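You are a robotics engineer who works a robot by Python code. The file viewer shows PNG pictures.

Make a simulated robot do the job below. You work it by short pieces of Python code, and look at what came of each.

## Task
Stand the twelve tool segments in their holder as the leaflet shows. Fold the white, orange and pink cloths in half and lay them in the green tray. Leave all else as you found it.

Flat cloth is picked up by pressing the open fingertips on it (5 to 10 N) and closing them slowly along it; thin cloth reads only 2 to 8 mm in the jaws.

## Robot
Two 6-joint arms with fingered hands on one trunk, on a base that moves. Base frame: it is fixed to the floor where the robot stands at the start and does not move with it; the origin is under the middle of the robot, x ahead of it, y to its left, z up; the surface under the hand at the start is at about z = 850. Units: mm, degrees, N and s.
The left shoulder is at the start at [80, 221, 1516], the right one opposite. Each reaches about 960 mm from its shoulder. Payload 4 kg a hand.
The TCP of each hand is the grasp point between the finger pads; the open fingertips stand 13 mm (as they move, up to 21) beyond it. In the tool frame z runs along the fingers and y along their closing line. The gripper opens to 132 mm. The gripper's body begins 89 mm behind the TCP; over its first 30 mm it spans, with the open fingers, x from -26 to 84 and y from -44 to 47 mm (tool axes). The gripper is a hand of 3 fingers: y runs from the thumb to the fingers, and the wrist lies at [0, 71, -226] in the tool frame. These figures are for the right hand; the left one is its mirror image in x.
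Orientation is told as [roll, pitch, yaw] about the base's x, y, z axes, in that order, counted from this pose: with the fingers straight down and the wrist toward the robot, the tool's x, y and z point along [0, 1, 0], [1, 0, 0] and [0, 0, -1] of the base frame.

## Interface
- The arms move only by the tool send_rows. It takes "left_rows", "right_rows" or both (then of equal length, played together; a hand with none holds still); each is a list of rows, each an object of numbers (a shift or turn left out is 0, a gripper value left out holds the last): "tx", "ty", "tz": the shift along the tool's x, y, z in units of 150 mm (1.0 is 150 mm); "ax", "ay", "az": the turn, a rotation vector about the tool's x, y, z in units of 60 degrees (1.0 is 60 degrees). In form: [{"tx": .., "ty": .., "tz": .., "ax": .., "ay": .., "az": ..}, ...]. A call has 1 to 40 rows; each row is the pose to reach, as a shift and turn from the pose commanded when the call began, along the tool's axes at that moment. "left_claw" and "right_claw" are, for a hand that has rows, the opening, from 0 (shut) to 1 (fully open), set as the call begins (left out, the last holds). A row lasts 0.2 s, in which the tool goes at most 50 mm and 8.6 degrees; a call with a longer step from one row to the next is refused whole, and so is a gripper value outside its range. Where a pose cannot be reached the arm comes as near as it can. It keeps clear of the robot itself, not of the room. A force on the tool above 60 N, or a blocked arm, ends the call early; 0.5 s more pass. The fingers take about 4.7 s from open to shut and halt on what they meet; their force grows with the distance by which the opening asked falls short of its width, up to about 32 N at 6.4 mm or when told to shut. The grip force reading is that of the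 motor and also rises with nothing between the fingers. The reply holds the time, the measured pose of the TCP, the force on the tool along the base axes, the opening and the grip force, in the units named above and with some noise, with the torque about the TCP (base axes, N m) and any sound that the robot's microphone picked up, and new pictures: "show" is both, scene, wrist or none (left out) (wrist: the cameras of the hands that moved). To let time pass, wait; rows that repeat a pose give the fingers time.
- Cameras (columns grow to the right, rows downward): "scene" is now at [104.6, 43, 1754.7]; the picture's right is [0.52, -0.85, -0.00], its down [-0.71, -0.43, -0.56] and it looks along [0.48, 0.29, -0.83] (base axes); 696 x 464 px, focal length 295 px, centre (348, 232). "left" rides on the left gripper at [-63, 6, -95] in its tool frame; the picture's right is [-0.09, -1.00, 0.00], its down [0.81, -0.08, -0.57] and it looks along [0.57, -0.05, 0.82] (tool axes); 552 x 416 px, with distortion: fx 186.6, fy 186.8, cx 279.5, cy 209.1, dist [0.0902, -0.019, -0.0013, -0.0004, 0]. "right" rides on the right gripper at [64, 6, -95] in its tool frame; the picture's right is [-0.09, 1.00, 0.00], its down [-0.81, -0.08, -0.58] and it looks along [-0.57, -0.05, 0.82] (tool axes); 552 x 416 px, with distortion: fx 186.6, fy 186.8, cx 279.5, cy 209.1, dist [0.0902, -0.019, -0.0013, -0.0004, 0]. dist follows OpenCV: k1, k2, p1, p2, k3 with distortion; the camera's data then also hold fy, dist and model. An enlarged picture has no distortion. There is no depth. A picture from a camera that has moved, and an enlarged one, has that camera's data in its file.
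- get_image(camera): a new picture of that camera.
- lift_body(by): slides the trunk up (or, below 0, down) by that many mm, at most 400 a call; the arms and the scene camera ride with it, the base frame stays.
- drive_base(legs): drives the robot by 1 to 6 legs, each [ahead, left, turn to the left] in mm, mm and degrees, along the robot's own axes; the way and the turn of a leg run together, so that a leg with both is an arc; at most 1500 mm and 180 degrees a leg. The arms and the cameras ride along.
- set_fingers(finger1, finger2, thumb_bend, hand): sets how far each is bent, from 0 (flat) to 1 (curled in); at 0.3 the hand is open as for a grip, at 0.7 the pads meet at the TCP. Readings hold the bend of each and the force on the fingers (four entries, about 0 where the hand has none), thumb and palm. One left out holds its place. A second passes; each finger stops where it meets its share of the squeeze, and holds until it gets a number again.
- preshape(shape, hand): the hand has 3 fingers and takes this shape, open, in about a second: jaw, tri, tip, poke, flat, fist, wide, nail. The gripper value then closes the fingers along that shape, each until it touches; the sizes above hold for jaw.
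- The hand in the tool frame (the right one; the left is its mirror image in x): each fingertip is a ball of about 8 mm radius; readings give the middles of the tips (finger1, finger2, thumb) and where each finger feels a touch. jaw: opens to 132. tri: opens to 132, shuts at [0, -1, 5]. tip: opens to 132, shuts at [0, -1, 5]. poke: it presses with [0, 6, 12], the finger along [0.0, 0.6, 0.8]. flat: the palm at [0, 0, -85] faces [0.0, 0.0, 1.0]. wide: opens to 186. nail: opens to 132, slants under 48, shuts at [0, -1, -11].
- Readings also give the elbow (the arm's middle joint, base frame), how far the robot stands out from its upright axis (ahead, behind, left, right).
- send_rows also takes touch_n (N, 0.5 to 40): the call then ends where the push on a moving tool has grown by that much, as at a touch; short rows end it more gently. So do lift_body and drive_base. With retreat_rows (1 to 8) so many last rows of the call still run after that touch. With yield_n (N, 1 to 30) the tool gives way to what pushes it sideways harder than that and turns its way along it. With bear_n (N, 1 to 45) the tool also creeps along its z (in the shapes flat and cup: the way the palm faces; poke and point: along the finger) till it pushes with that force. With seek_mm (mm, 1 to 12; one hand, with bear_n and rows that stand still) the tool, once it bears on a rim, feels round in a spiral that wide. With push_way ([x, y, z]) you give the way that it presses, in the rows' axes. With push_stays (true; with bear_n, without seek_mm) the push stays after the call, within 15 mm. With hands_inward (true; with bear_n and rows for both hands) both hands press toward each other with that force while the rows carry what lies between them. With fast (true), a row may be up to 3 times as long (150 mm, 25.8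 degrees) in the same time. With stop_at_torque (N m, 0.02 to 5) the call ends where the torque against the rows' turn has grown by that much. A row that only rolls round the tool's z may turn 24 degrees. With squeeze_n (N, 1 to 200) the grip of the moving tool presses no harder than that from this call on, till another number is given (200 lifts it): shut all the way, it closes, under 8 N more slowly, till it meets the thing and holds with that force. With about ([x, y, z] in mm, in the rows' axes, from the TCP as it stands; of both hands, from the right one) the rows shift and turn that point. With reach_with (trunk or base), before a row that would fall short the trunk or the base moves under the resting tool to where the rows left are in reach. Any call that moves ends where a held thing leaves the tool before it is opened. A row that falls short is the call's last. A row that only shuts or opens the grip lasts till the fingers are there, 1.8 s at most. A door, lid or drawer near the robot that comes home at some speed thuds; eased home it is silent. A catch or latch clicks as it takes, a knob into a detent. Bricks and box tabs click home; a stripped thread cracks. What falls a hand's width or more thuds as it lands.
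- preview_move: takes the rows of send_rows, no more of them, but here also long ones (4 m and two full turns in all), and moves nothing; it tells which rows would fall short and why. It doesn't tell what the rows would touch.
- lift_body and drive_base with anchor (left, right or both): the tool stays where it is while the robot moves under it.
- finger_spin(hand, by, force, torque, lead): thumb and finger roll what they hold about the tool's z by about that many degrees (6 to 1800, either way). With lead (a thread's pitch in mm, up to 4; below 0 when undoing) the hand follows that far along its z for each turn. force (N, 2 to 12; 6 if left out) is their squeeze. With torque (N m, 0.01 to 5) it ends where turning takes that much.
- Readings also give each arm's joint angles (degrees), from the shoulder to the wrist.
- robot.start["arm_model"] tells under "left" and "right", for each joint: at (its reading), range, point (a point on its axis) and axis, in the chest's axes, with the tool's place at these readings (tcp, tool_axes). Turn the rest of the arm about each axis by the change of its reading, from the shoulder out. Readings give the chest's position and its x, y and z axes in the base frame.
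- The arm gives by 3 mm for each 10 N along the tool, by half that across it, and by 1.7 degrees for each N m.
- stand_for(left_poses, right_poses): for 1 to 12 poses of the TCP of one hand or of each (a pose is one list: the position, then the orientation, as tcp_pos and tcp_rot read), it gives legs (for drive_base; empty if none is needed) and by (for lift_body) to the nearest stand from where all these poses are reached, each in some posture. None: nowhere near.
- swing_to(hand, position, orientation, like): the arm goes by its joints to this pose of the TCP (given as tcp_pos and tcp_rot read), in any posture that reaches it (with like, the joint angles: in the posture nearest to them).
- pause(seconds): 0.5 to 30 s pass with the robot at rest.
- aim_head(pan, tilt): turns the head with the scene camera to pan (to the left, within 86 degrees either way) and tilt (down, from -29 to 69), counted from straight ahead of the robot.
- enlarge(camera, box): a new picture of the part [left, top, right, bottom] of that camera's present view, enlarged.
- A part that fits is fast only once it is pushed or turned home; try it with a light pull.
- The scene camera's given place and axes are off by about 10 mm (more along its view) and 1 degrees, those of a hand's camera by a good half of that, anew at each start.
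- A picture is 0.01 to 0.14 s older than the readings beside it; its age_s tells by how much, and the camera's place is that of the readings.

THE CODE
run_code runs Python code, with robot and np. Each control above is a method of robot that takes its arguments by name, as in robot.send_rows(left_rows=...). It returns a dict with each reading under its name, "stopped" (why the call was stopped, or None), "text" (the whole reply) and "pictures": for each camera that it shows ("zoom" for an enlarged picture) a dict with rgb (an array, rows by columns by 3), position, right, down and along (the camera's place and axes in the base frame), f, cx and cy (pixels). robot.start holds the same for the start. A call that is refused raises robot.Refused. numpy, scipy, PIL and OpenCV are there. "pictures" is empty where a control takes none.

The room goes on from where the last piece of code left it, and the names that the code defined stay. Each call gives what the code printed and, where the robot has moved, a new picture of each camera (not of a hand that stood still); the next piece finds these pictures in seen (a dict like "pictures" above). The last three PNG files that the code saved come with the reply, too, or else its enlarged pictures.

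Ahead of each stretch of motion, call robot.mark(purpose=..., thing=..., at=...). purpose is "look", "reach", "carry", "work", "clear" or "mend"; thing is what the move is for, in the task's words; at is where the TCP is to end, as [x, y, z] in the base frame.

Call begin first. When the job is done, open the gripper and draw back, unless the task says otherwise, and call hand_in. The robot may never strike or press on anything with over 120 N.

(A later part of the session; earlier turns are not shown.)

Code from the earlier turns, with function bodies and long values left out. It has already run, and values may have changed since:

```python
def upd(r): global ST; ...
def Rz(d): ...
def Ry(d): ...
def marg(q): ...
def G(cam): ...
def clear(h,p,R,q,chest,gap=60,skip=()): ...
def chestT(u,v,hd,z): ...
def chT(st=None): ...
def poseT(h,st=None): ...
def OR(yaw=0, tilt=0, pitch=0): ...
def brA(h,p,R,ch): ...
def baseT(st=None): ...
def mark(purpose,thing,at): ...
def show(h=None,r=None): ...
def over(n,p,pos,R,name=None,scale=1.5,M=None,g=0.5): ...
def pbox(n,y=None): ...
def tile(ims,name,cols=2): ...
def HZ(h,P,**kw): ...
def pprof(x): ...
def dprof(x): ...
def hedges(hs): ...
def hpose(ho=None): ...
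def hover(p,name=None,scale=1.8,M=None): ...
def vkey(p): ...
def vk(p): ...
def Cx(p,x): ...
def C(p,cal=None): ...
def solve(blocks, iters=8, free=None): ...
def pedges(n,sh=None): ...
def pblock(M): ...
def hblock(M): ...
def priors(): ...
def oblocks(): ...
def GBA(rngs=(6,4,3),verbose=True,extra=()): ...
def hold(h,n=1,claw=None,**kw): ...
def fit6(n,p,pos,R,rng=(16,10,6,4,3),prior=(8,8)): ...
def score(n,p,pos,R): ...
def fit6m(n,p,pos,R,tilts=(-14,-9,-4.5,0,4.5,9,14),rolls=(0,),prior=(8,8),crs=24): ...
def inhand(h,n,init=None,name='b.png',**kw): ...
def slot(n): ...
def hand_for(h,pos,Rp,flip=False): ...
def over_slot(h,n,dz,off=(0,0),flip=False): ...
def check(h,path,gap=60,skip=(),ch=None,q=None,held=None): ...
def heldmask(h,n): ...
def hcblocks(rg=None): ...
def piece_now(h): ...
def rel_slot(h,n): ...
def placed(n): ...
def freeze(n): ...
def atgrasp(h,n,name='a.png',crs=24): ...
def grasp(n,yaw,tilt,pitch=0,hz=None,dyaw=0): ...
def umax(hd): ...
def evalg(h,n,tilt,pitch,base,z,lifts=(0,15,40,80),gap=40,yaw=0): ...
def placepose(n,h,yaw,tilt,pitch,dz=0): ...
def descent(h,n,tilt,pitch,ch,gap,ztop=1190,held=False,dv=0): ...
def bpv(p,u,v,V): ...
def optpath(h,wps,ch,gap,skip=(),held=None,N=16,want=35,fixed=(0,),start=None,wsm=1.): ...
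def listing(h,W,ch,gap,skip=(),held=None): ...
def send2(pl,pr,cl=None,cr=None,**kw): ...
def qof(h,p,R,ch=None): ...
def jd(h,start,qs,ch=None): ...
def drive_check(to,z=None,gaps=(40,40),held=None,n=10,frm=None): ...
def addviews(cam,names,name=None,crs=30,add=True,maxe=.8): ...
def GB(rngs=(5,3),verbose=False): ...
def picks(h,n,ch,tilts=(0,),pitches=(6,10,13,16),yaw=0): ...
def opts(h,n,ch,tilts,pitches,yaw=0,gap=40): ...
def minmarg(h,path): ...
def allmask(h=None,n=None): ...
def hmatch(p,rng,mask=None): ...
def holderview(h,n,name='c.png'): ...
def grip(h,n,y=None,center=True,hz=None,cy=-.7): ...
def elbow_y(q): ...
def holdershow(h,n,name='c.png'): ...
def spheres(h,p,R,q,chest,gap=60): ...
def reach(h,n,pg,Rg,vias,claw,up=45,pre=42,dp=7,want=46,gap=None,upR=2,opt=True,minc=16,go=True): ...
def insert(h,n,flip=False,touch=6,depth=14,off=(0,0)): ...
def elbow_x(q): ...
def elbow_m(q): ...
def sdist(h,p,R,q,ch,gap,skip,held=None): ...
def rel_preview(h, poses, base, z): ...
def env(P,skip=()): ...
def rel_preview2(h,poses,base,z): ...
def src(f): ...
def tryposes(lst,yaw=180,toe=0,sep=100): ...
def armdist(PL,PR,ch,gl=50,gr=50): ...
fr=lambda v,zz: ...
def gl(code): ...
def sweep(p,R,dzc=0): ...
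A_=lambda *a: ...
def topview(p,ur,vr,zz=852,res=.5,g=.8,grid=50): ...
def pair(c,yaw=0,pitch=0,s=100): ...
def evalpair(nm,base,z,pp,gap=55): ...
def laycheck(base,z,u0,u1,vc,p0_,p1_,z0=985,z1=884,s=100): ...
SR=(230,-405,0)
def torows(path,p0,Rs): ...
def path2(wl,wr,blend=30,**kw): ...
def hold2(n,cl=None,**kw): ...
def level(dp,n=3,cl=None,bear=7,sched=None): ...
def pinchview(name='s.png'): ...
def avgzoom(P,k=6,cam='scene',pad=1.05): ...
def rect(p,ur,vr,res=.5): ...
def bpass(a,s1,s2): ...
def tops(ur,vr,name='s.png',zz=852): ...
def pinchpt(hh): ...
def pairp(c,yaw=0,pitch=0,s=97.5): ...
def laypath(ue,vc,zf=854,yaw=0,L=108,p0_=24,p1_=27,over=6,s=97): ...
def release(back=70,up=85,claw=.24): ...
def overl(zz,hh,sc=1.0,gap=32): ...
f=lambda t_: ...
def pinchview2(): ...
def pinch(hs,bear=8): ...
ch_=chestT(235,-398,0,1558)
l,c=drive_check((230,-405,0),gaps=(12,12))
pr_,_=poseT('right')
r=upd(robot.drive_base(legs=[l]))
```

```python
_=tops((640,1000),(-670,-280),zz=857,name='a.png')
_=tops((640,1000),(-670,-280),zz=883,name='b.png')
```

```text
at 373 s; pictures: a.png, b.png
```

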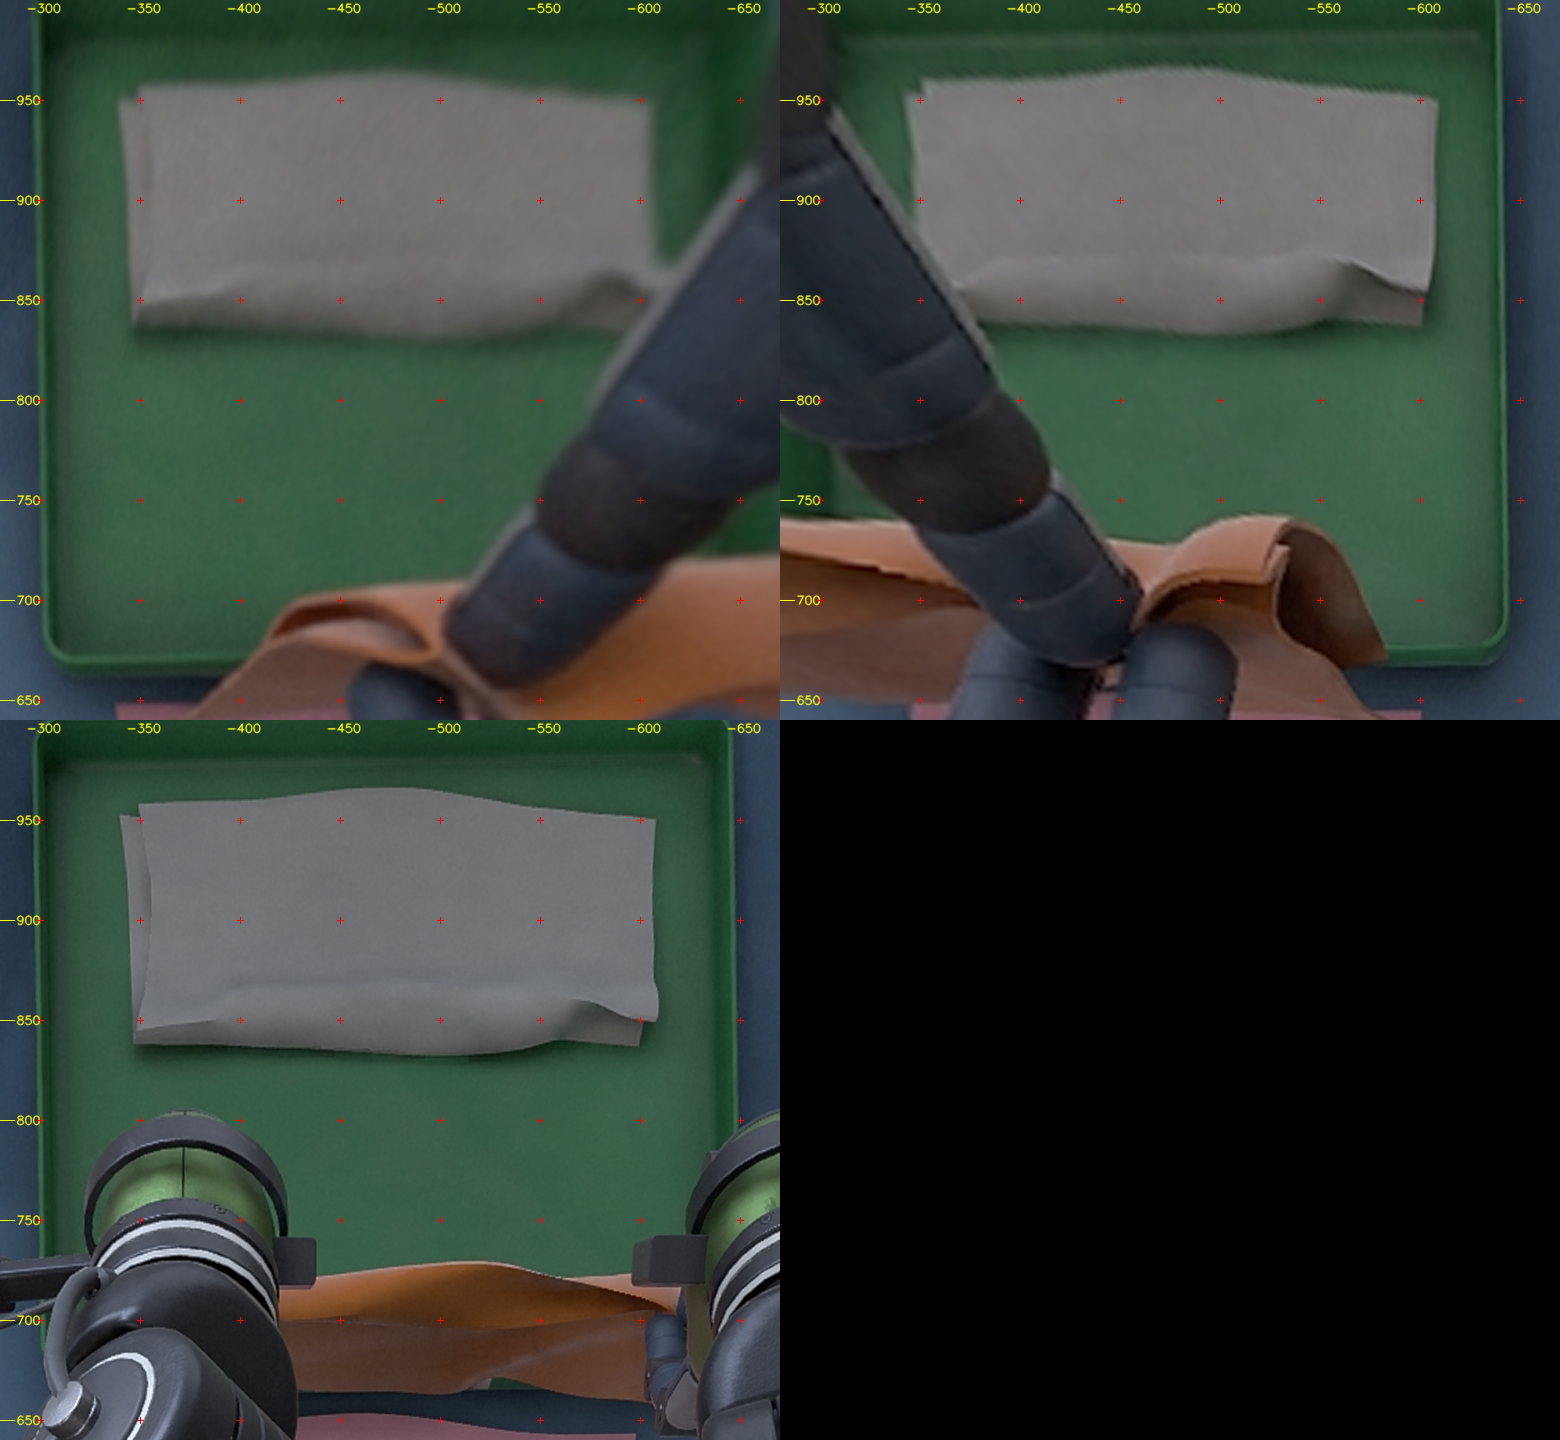

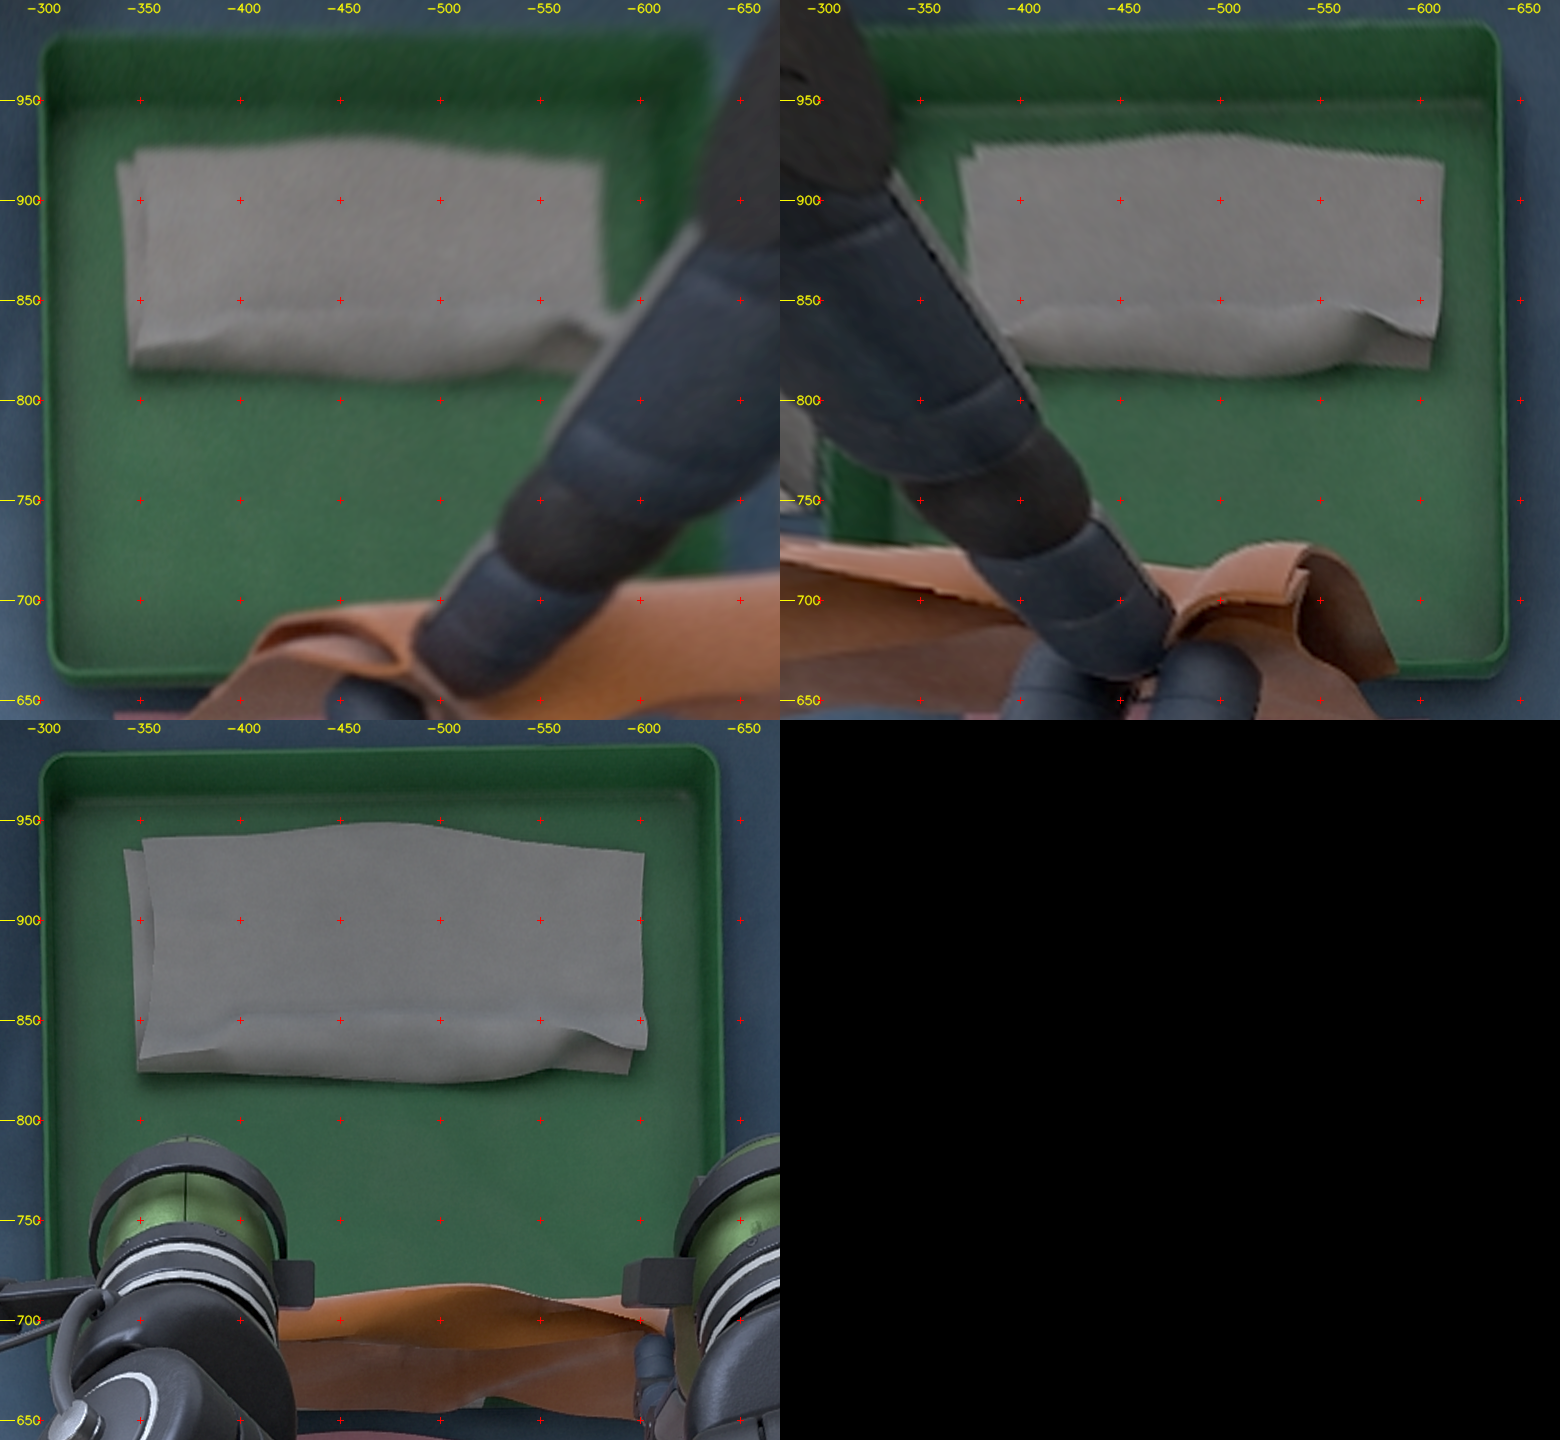

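```python
LP=laypath(826,-473,zf=854,yaw=0.3,p0_=24,p1_=23)
mid=pairp((735,-478,1035),0.3,23,97)
PL,PR=path2([mid[0],LP[0][0]],[mid[1],LP[0][1]],blend=50,vmax=28,v0=5,v1=4,acc=3)
print(len(PL)); 
for hh,P_ in (('left',PL),('right',PR)):
    Q=check(hh,P_,12); print(hh,minmarg(hh,P_))
for i,pp in enumerate(LP): evalpair(str(i),baseT(),1558,pp,12)
```

```text
15
left n 15 dmax 571 margin 23.6 qend [ -28.    4.    0.   88.  -42.  -39. -132.] min [ -48.  -16.    0.   88.  -45.  -66. -135.] max [ -28.    4.    0.  123.  -40.  -39. -129.] maxstep 4.0
  clear [(76, 'leaf', 'cam', 14), (99, 'tray', 'tip', 14), (114, 'table', 'tip', 14), (138, 'stand', 'cam', 14), (183, 'p80', 'tip', 0), (197, 'd80', 'fore', 13), (206, 'holder', 'tip', 0)]
left 23.592919744817337
right n 15 dmax 542 margin 7.8 qend [  -9.   -2.    0.   95.  -16.  -30. -163.] min [ -15.  -30.    0.   95.  -19.  -45. -164.] max [  -9.   -2.    0.  133.  -14.  -30. -159.] maxstep 4.0
  clear [(98, 'tray', 'tip', 14), (114, 'table', 'tip', 14), (211, 'frame', 'finger', 14), (243, 'wall', 'finger', 14), (274, 'leaf', 'block', 14), (338, 'holder', 'tip', 0), (338, 'p80', 'tip', 0)]
right 7.751409832008477
0 left [ -28.    5.    0.   87.  -42.  -39. -132.] d 572 m 40 elb 135 189 [(76, 'leaf', 'cam'), (99, 'tray', 'tip')]
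0 right [  -9.   -2.    0.   94.  -15.  -30. -163.] d 544 m 9 elb 101 217 [(98, 'tray', 'tip'), (211, 'frame', 'finger')]
   arms [(94, 'block', 'block')]
1 left [ -29.    2.    0.   87.  -47.  -38. -126.] d 574 m 46 elb 118 196 [(81, 'tray', 'tip'), (84, 'leaf', 'cam')]
1 right [  -9.   -5.    0.   94.  -18.  -27. -160.] d 545 m 12 elb 81 220 [(80, 'tray', 'tip'), (235, 'frame', 'finger')]
   arms [(94, 'block', 'block')]
2 left [ -33.   -2.    0.   85.  -55.  -36. -115.] d 582 m 57 elb 93 209 [(46, 'tray', 'tip'), (99, 'leaf', 'cam')]
2 right [ -11.  -10.    0.   92.  -26.  -21. -151.] d 553 m 21 elb 48 226 [(46, 'tray', 'tip'), (283, 'frame', 'finger')]
   arms [(94, 'block', 'block')]
3 left [ -36.   -6.    0.   84.  -61.  -37. -106.] d 586 m 60 elb 73 222 [(15, 'tray', 'finger'), (108, 'stand', 'tip')]
3 right [ -12.  -14.    0.   91.  -37.  -18. -139.] d 557 m 33 elb 21 232 [(16, 'tray', 'finger'), (281, 'holder', 'finger')]
   arms [(94, 'block', 'block')]
at 373 s; pictures: none, as the robot has not moved
```

```python
mark('carry','orange cloth',LP[-1][1][0])
r=send2(PL,PR)
gl_,gr_=G('left'),G('right')
a=robot.enlarge(camera='right',box=[200,70,400,220])
c=robot.enlarge(camera='left',box=[160,70,360,220])
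```

```text
t 376.3 stopped None base [ 230.  -406.2    0. ] chestz 1558.0
left [ 833.9 -377.7  983.2] z [ 0.405  0.007 -0.914] y [-0.914 -0.005 -0.405] F [-1.3 -0.4  1.3] M [-0.18 -0.02 -0.15] gap 9.2 grip 31.5 q [ -28.    4.    0.   88.  -42.  -39. -132.]
right [ 835.7 -571.1  983.4] z [ 0.405  0.007 -0.914] y [-0.914 -0.    -0.405] F [-0.3  2.   0.4] M [0.1  0.03 0.02] gap 8.8 grip 31.5 q [  -9.   -2.    0.   95.  -15.  -30. -162.]
at 376 s; pictures: scene, right, left, 865_zoom.png, 866_zoom.png
```

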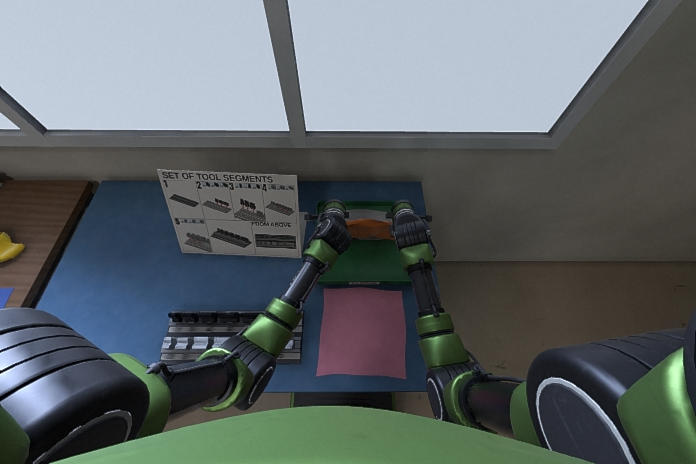

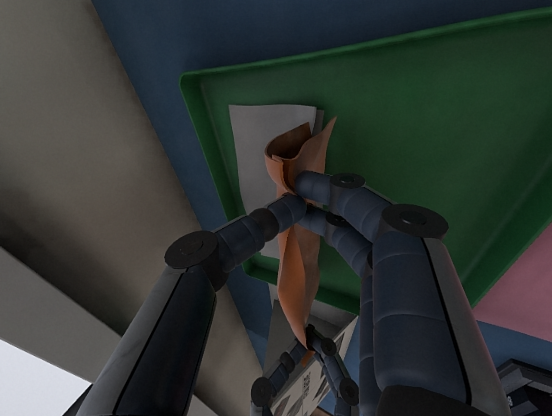

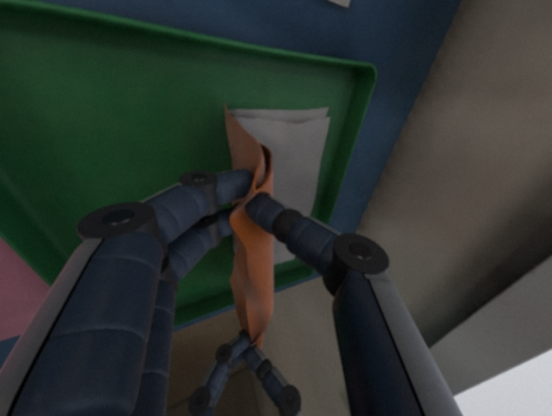

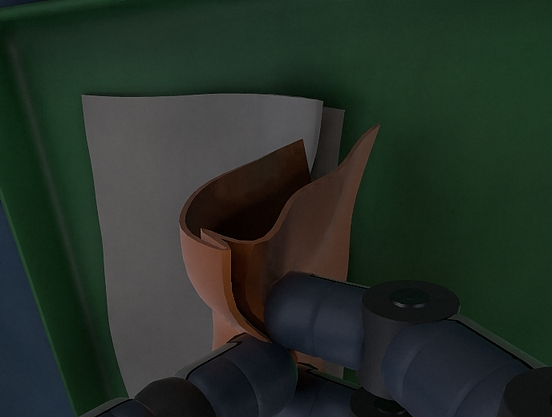

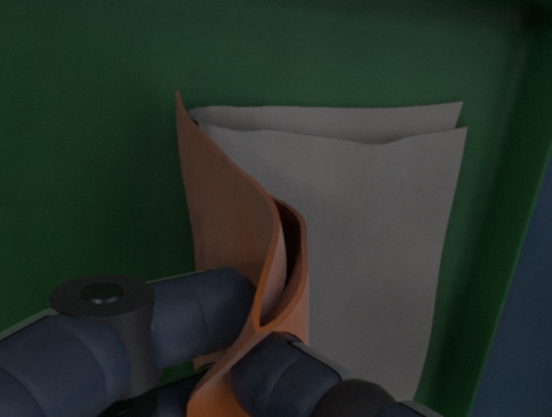

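```python
PL,PR=path2([x[0] for x in LP[1:]],[x[1] for x in LP[1:]],blend=25,vmax=13,v0=4,v1=4,acc=2)
check('left',PL,12); check('right',PR,12)
r=send2(PL,PR)
_=tops((640,900),(-670,-280),zz=857,name='a.png')
```

```text
left n 14 dmax 583 margin 41.2 qend [ -36.   -7.    0.   84.  -61.  -37. -106.] min [ -36.   -7.    0.   84.  -61.  -39. -131.] max [ -28.    4.    0.   88.  -43.  -36. -106.] maxstep 2.0
  clear [(15, 'tray', 'finger', 13), (21, 'table', 'tip', 13), (77, 'leaf', 'cam', 0), (105, 'stand', 'tip', 9), (117, 'holder', 'finger', 13), (184, 'p80', 'fore', 5), (197, 'd80', 'fore', 0)]
right n 14 dmax 555 margin 10.1 qend [ -13.  -15.    0.   91.  -38.  -18. -137.] min [ -13.  -15.    0.   91.  -38.  -30. -162.] max [  -9.   -3.    0.   95.  -16.  -18. -137.] maxstep 3.0
  clear [(16, 'tray', 'finger', 13), (21, 'table', 'tip', 13), (214, 'frame', 'finger', 0), (246, 'wall', 'finger', 0), (276, 'leaf', 'block', 0), (281, 'holder', 'finger', 13), (290, 'stand', 'tip', 10)]
t 380.2 stopped None base [ 230.  -406.2    0. ] chestz 1558.0
left [ 727.9 -376.   891.1] z [ 0.397 -0.006 -0.918] y [-0.918 -0.003 -0.397] F [-0.9 -1.6  0.1] M [-0.09 -0.09 -0.09] gap 8.8 grip 32.0 q [ -36.   -7.    0.   84.  -62.  -36. -105.]
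right [ 730.2 -569.8  889.9] z [ 0.396 -0.001 -0.918] y [-0.918 -0.01  -0.396] F [0.3 2.6 0.5] M [0.13 0.13 0.02] gap 8.8 grip 31.8 q [ -13.  -14.    0.   91.  -39.  -18. -137.]
at 380 s; pictures: scene, right, left, a.png
```

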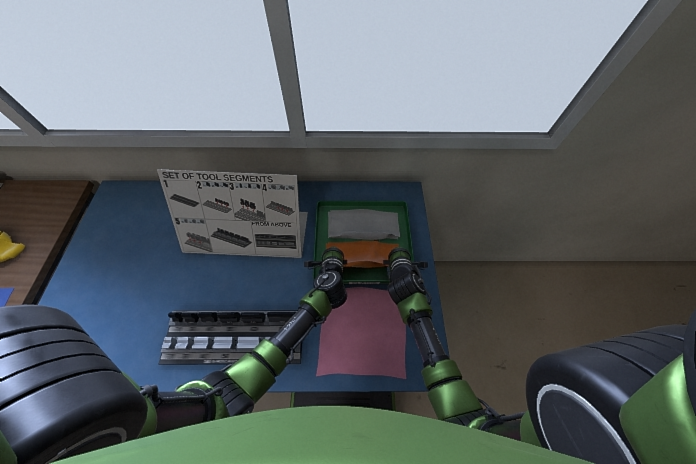

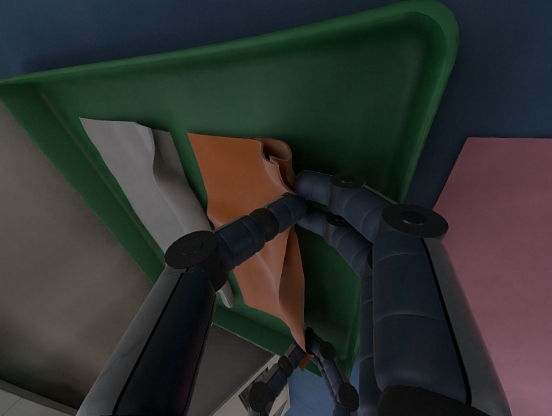

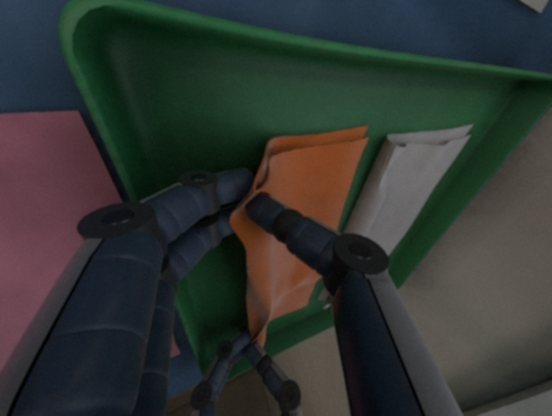

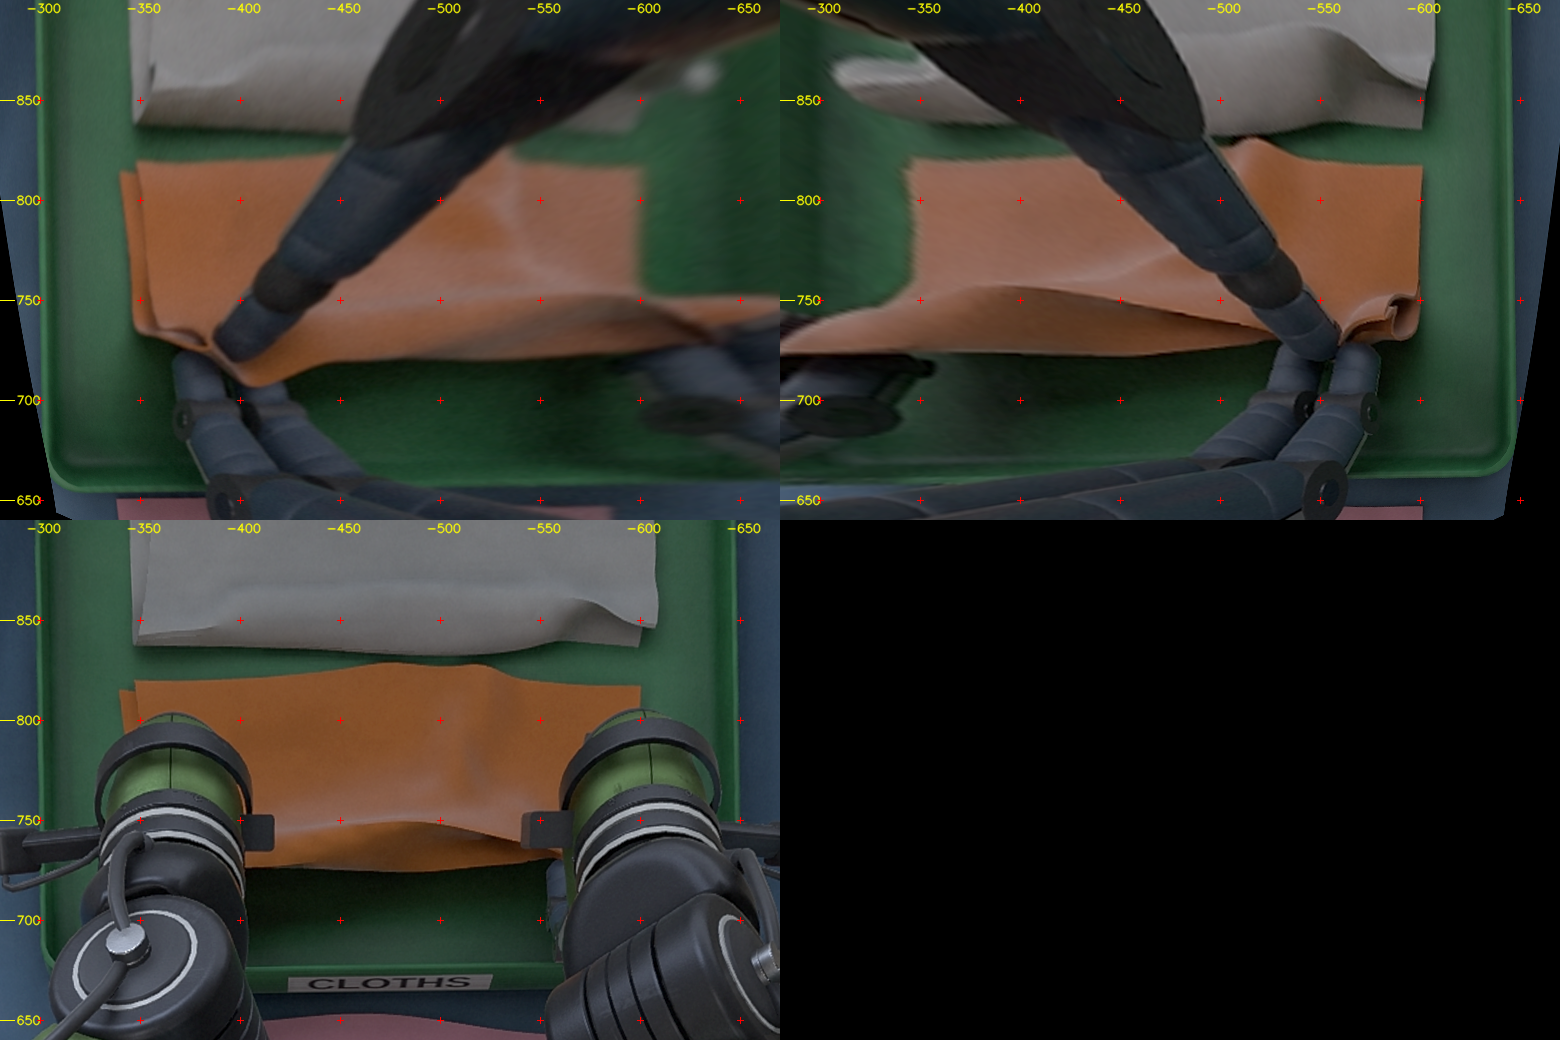

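```python
pl0,Rl0=poseT('left'); pr0,Rr0=poseT('right')
RP=Rz(-1.2)@Ry(0.45)@OR(180)
f=lambda p,R,e:[(p+[-14,0,7],Ry(2)@R),(p+[-34,0,30],Ry(5)@R),(p+[-75,0,62],Ry(9)@R),(np.array([560,e[1],945.]),Ry(-5)@RP),(np.array([e[0],e[1],905.]),RP)]
PL,PR=path2(f(pl0,Rl0,(520,-368)),f(pr0,Rr0,(516,-566)),blend=18,vmax=26,v0=4,v1=6,acc=3)
PL=[(pl0,Rl0)]*3+PL; PR=[(pr0,Rr0)]*3+PR
print(len(PL))
check('left',PL,33); check('right',PR,33)
for i in range(2,12):
    p,R=PR[i]; q,_=brA('right',p,R,chT()); print(i,(p-pr0).round(),clear('right',p,R,q,chT(),33)[0])
```

```text
19
left n 19 dmax 583 margin 34.7 qend [ -53.  -23.    0.  108.  -34.  -62. -119.] min [ -53.  -23.    0.   84.  -62.  -63. -125.] max [ -36.   -7.    0.  112.  -34.  -36. -105.] maxstep 4.0
  clear [(11, 'tray', 'finger', 3), (18, 'table', 'tip', 0), (70, 'holder', 'tip', 18), (78, 'p80', 'cam', 18), (86, 'd80', 'finger', 18), (111, 'leaf', 'tip', 0), (112, 'stand', 'tip', 0)]
right n 19 dmax 557 margin 17.7 qend [ -26.  -35.    0.  115.  -24.  -46. -141.] min [ -26.  -35.    0.   91.  -39.  -47. -154.] max [ -13.  -14.    0.  119.  -21.  -18. -137.] maxstep 4.0
  clear [(11, 'tray', 'finger', 4), (17, 'table', 'tip', 0), (263, 'holder', 'tip', 18), (279, 'p80', 'block', 18), (282, 'd80', 'finger', 18), (293, 'stand', 'tip', 0), (309, 'leaf', 'finger', 7)]
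2 [0. 0. 0.] (12, 'tray', 'finger')
3 [-5. -0.  3.] (12, 'tray', 'finger')
4 [-11.   0.   7.] (11, 'tray', 'finger')
5 [-19.   0.  14.] (12, 'tray', 'finger')
6 [-29.   0.  24.] (12, 'tray', 'tip')
7 [-40.   0.  35.] (20, 'tray', 'tip')
8 [-55.   0.  46.] (34, 'tray', 'tip')
9 [-73.   0.  58.] (52, 'tray', 'tip')
10 [-97.   1.  60.] (59, 'tray', 'tip')
11 [-122.    2.   59.] (62, 'tray', 'tip')
at 380 s; pictures: none, as the robot has not moved
```

```python
f=lambda p,R,e:[(p+[-17,0,6],Ry(2)@R),(p+[-38,0,30],Ry(5)@R),(p+[-78,0,62],Ry(9)@R),(np.array([560,e[1],945.]),Ry(-5)@RP),(np.array([e[0],e[1],905.]),RP)]
PL,PR=path2(f(pl0,Rl0,(520,-368)),f(pr0,Rr0,(516,-566)),blend=18,vmax=26,v0=4,v1=6,acc=3)
PL=[(pl0,Rl0)]*3+PL; PR=[(pr0,Rr0)]*3+PR
check('left',PL,33); check('right',PR,33)
# release part and approach part in one flow
mark('clear','orange cloth',PR[-1][0])
r=send2(PL,PR,cl=.26,cr=.26)
_=tops((640,1000),(-670,-280),zz=857,name='a.png')
_=tops((360,680),(-640,-300),zz=852,name='b.png')
```

```text
left n 19 dmax 583 margin 34.7 qend [ -53.  -23.    0.  108.  -34.  -62. -119.] min [ -53.  -23.    0.   84.  -62.  -63. -125.] max [ -36.   -7.    0.  112.  -34.  -36. -105.] maxstep 4.0
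  clear [(8, 'tray', 'finger', 5), (18, 'table', 'tip', 0), (70, 'holder', 'tip', 18), (78, 'p80', 'cam', 18), (86, 'd80', 'finger', 18), (111, 'leaf', 'tip', 0), (112, 'stand', 'tip', 0)]
right n 19 dmax 557 margin 18.1 qend [ -26.  -35.    0.  115.  -24.  -46. -141.] min [ -26.  -35.    0.   91.  -39.  -47. -154.] max [ -13.  -14.    0.  119.  -21.  -18. -137.] maxstep 4.0
  clear [(9, 'tray', 'finger', 4), (17, 'table', 'tip', 0), (263, 'holder', 'tip', 18), (279, 'p80', 'block', 18), (282, 'd80', 'finger', 18), (293, 'stand', 'tip', 0), (309, 'leaf', 'finger', 7)]
t 385.8 stopped None base [ 230.  -406.2    0. ] chestz 1558.0
left [ 519.  -367.6  905.7] z [-0.014  0.002 -1.   ] y [-1.     0.017  0.014] F [-1.5  1.1  0.4] M [-0.13 -0.19 -0.01] gap 34.0 grip 0.1 q [ -52.  -23.    0.  108.  -34.  -63. -119.]
right [ 515.5 -566.1  905.5] z [-0.009 -0.002 -1.   ] y [-1.     0.021  0.009] F [0.1 0.  0.5] M [-0.01  0.01  0.  ] gap 35.0 grip 0.0 q [ -26.  -35.    0.  115.  -24.  -46. -142.]
at 386 s; pictures: scene, right, left, a.png, b.png
```

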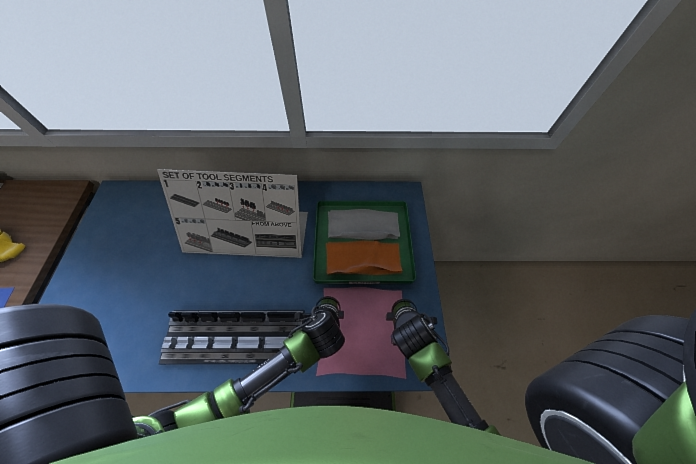

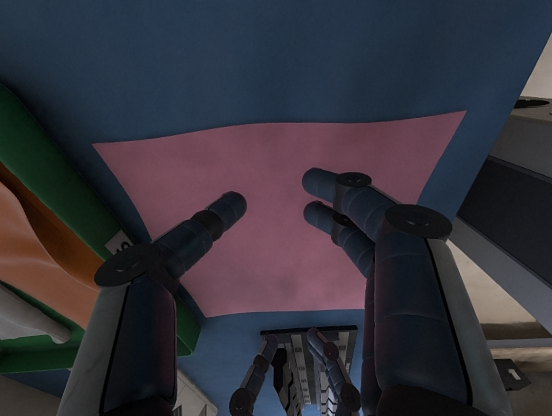

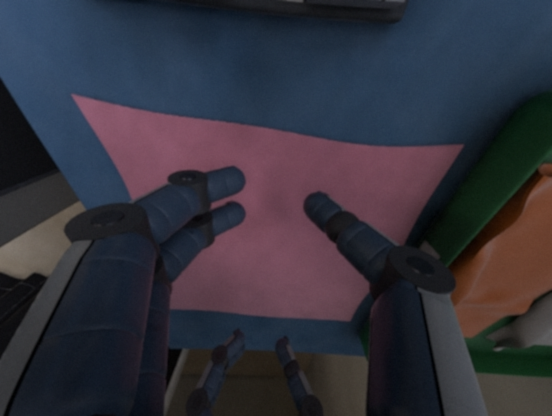

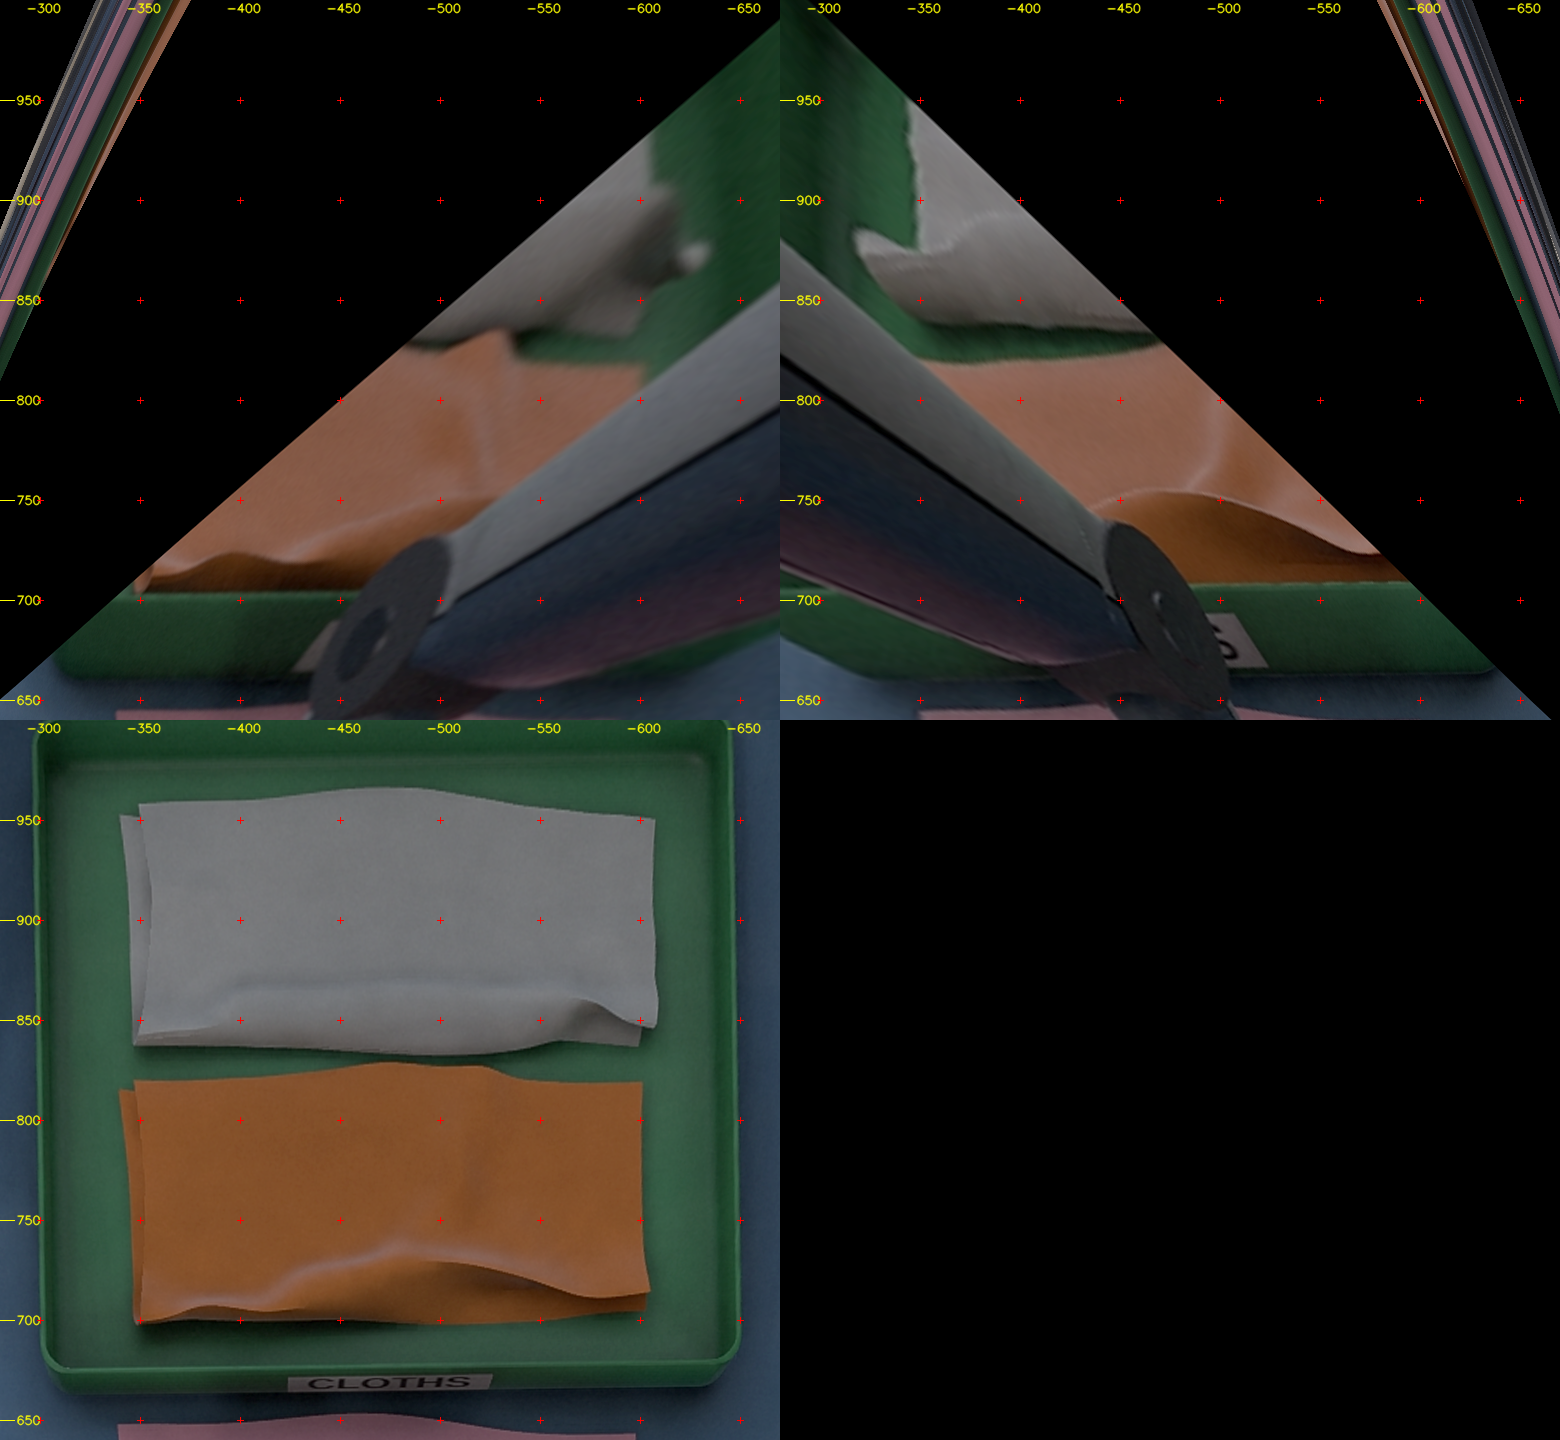

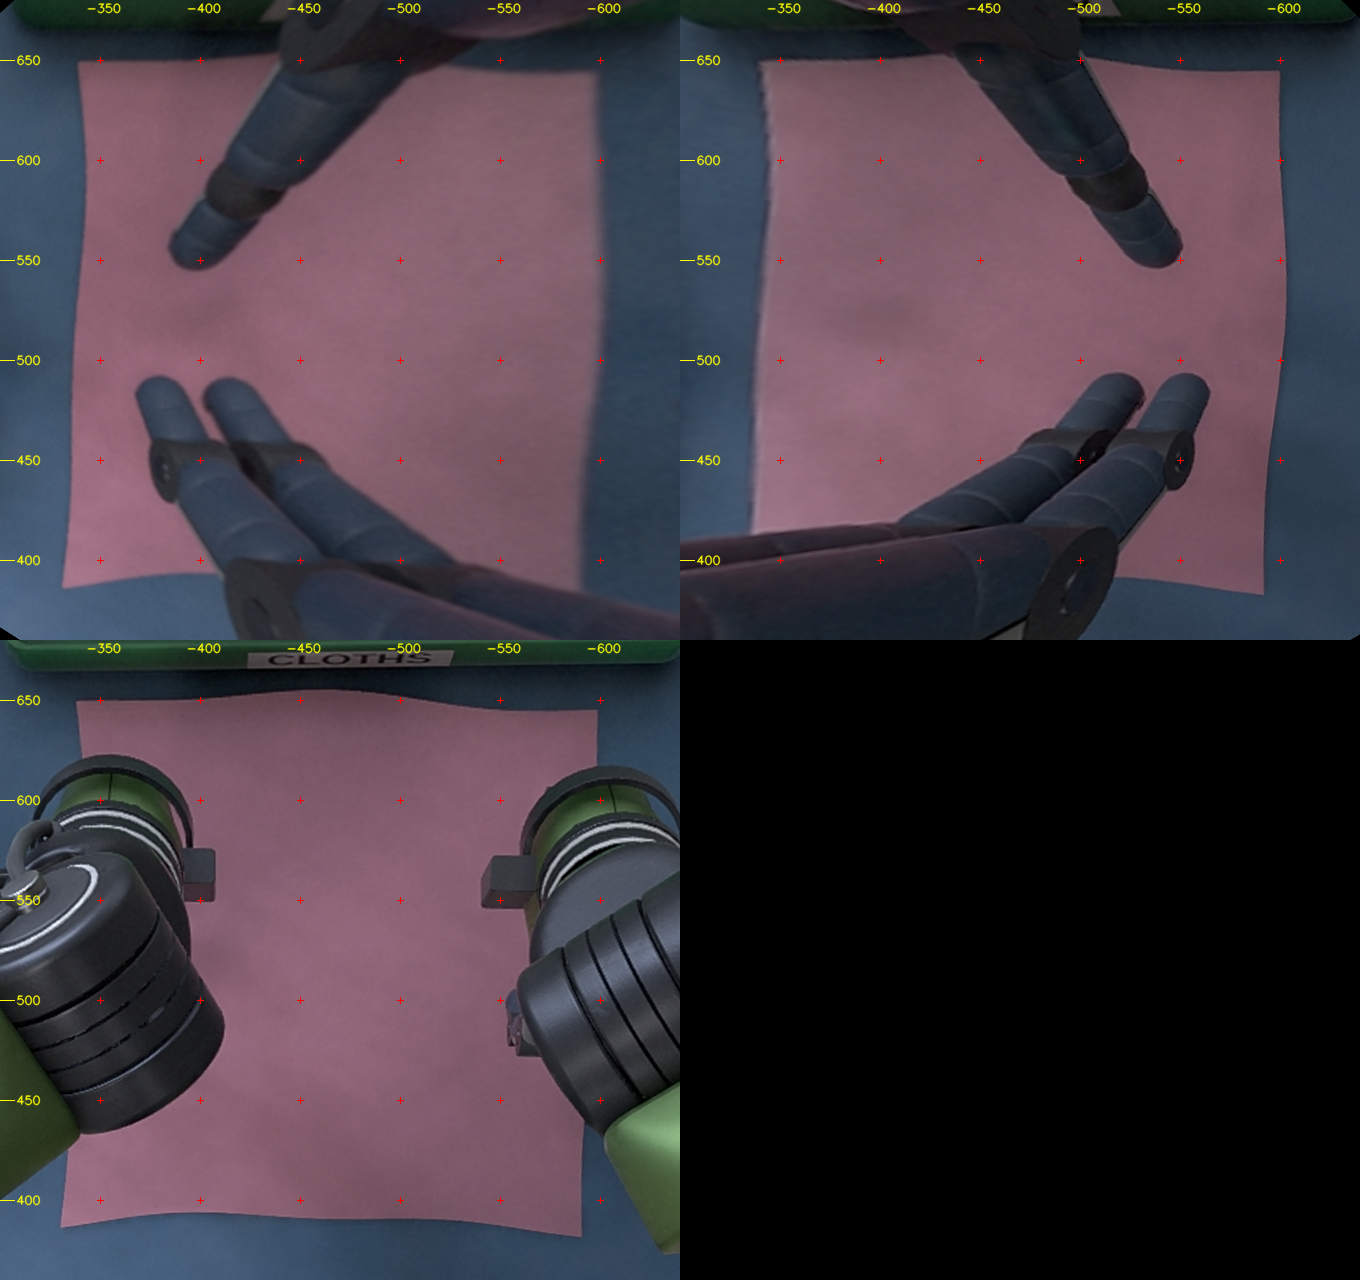

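```python
PL,PR=path2([(np.array([520,-369,865.4]),RP)],[(np.array([515.3,-569,865.4]),RP)],vmax=10,v0=4,v1=3,acc=2)
print(len(PL)); check('left',PL,56); check('right',PR,56)
mark('reach','pink cloth',PR[-1][0])
r=send2(PL,PR,cl=.42,cr=.42)
r=hold2(2,bear_n=7)
_=tops((360,680),(-640,-300),zz=852,name='b.png')
```

```text
7
left n 7 dmax 518 margin 39.5 qend [ -53.  -21.    0.  100.  -36.  -57. -115.] min [ -53.  -23.    0.  100.  -36.  -62. -119.] max [ -52.  -21.    0.  108.  -34.  -57. -115.] maxstep 2.0
  clear [(1, 'table', 'tip', 6), (46, 'p80', 'cam', 6), (63, 'd80', 'cam', 6), (64, 'holder', 'tip', 3), (77, 'tray', 'finger', 6)]
right n 7 dmax 489 margin 30.9 qend [ -25.  -33.    0.  107.  -26.  -40. -139.] min [ -26.  -35.    0.  107.  -26.  -46. -141.] max [ -25.  -33.    0.  114.  -24.  -40. -139.] maxstep 2.0
  clear [(1, 'table', 'tip', 6), (81, 'tray', 'finger', 6), (262, 'holder', 'finger', 4), (269, 'p80', 'block', 6), (275, 'd80', 'block', 6)]
t 387.6 stopped None base [ 230.  -406.2    0. ] chestz 1558.1
left [ 520.6 -369.3  865.2] z [-0.007  0.002 -1.   ] y [-1.     0.017  0.007] F [-1.5  0.6  1.7] M [-0.04 -0.17  0.  ] gap 55.1 grip 0.1 q [ -53.  -21.    0.  100.  -36.  -58. -114.]
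right [ 515.7 -568.2  865.3] z [-0.009 -0.002 -1.   ] y [-1.     0.021  0.009] F [ 0.6 -0.2  1.6] M [-0.02  0.1   0.01] gap 54.7 grip 0.1 q [ -25.  -33.    0.  107.  -26.  -41. -139.]
t 388.3 stopped None base [ 230.  -406.2    0. ] chestz 1558.3
left [ 520.6 -369.3  864.7] z [-0.009  0.004 -1.   ] y [-1.     0.019  0.009] F [-1.5  1.3  6.1] M [-0.03 -0.06 -0.01] gap 55.4 grip 0.0 q [ -52.  -21.    0.  100.  -36.  -58. -115.]
right [ 515.8 -568.2  865. ] z [-0.009 -0.003 -1.   ] y [-1.     0.021  0.009] F [-0.2 -0.9  6.3] M [ 0.    0.11 -0.01] gap 54.7 grip 0.1 q [ -25.  -33.    0.  107.  -26.  -41. -139.]
  >> left_touch: [-, -, [2.8, -39.8, 13.2]]
   left tips [[-11.8, 35.9, 5.1], [12.0, 36.2, 5.0], [0.3, -36.9, 4.5]] ff [0.0, 0.1, 0.0, 0.0, 0.4, 0.0]
   right tips [[12.0, 36.1, 5.2], [-12.0, 35.4, 4.9], [0.4, -36.1, 4.0]] ff [0.0, 0.0, 0.1, 0.0, 0.0, 0.0]
at 388 s; pictures: scene, right, left, b.png
```

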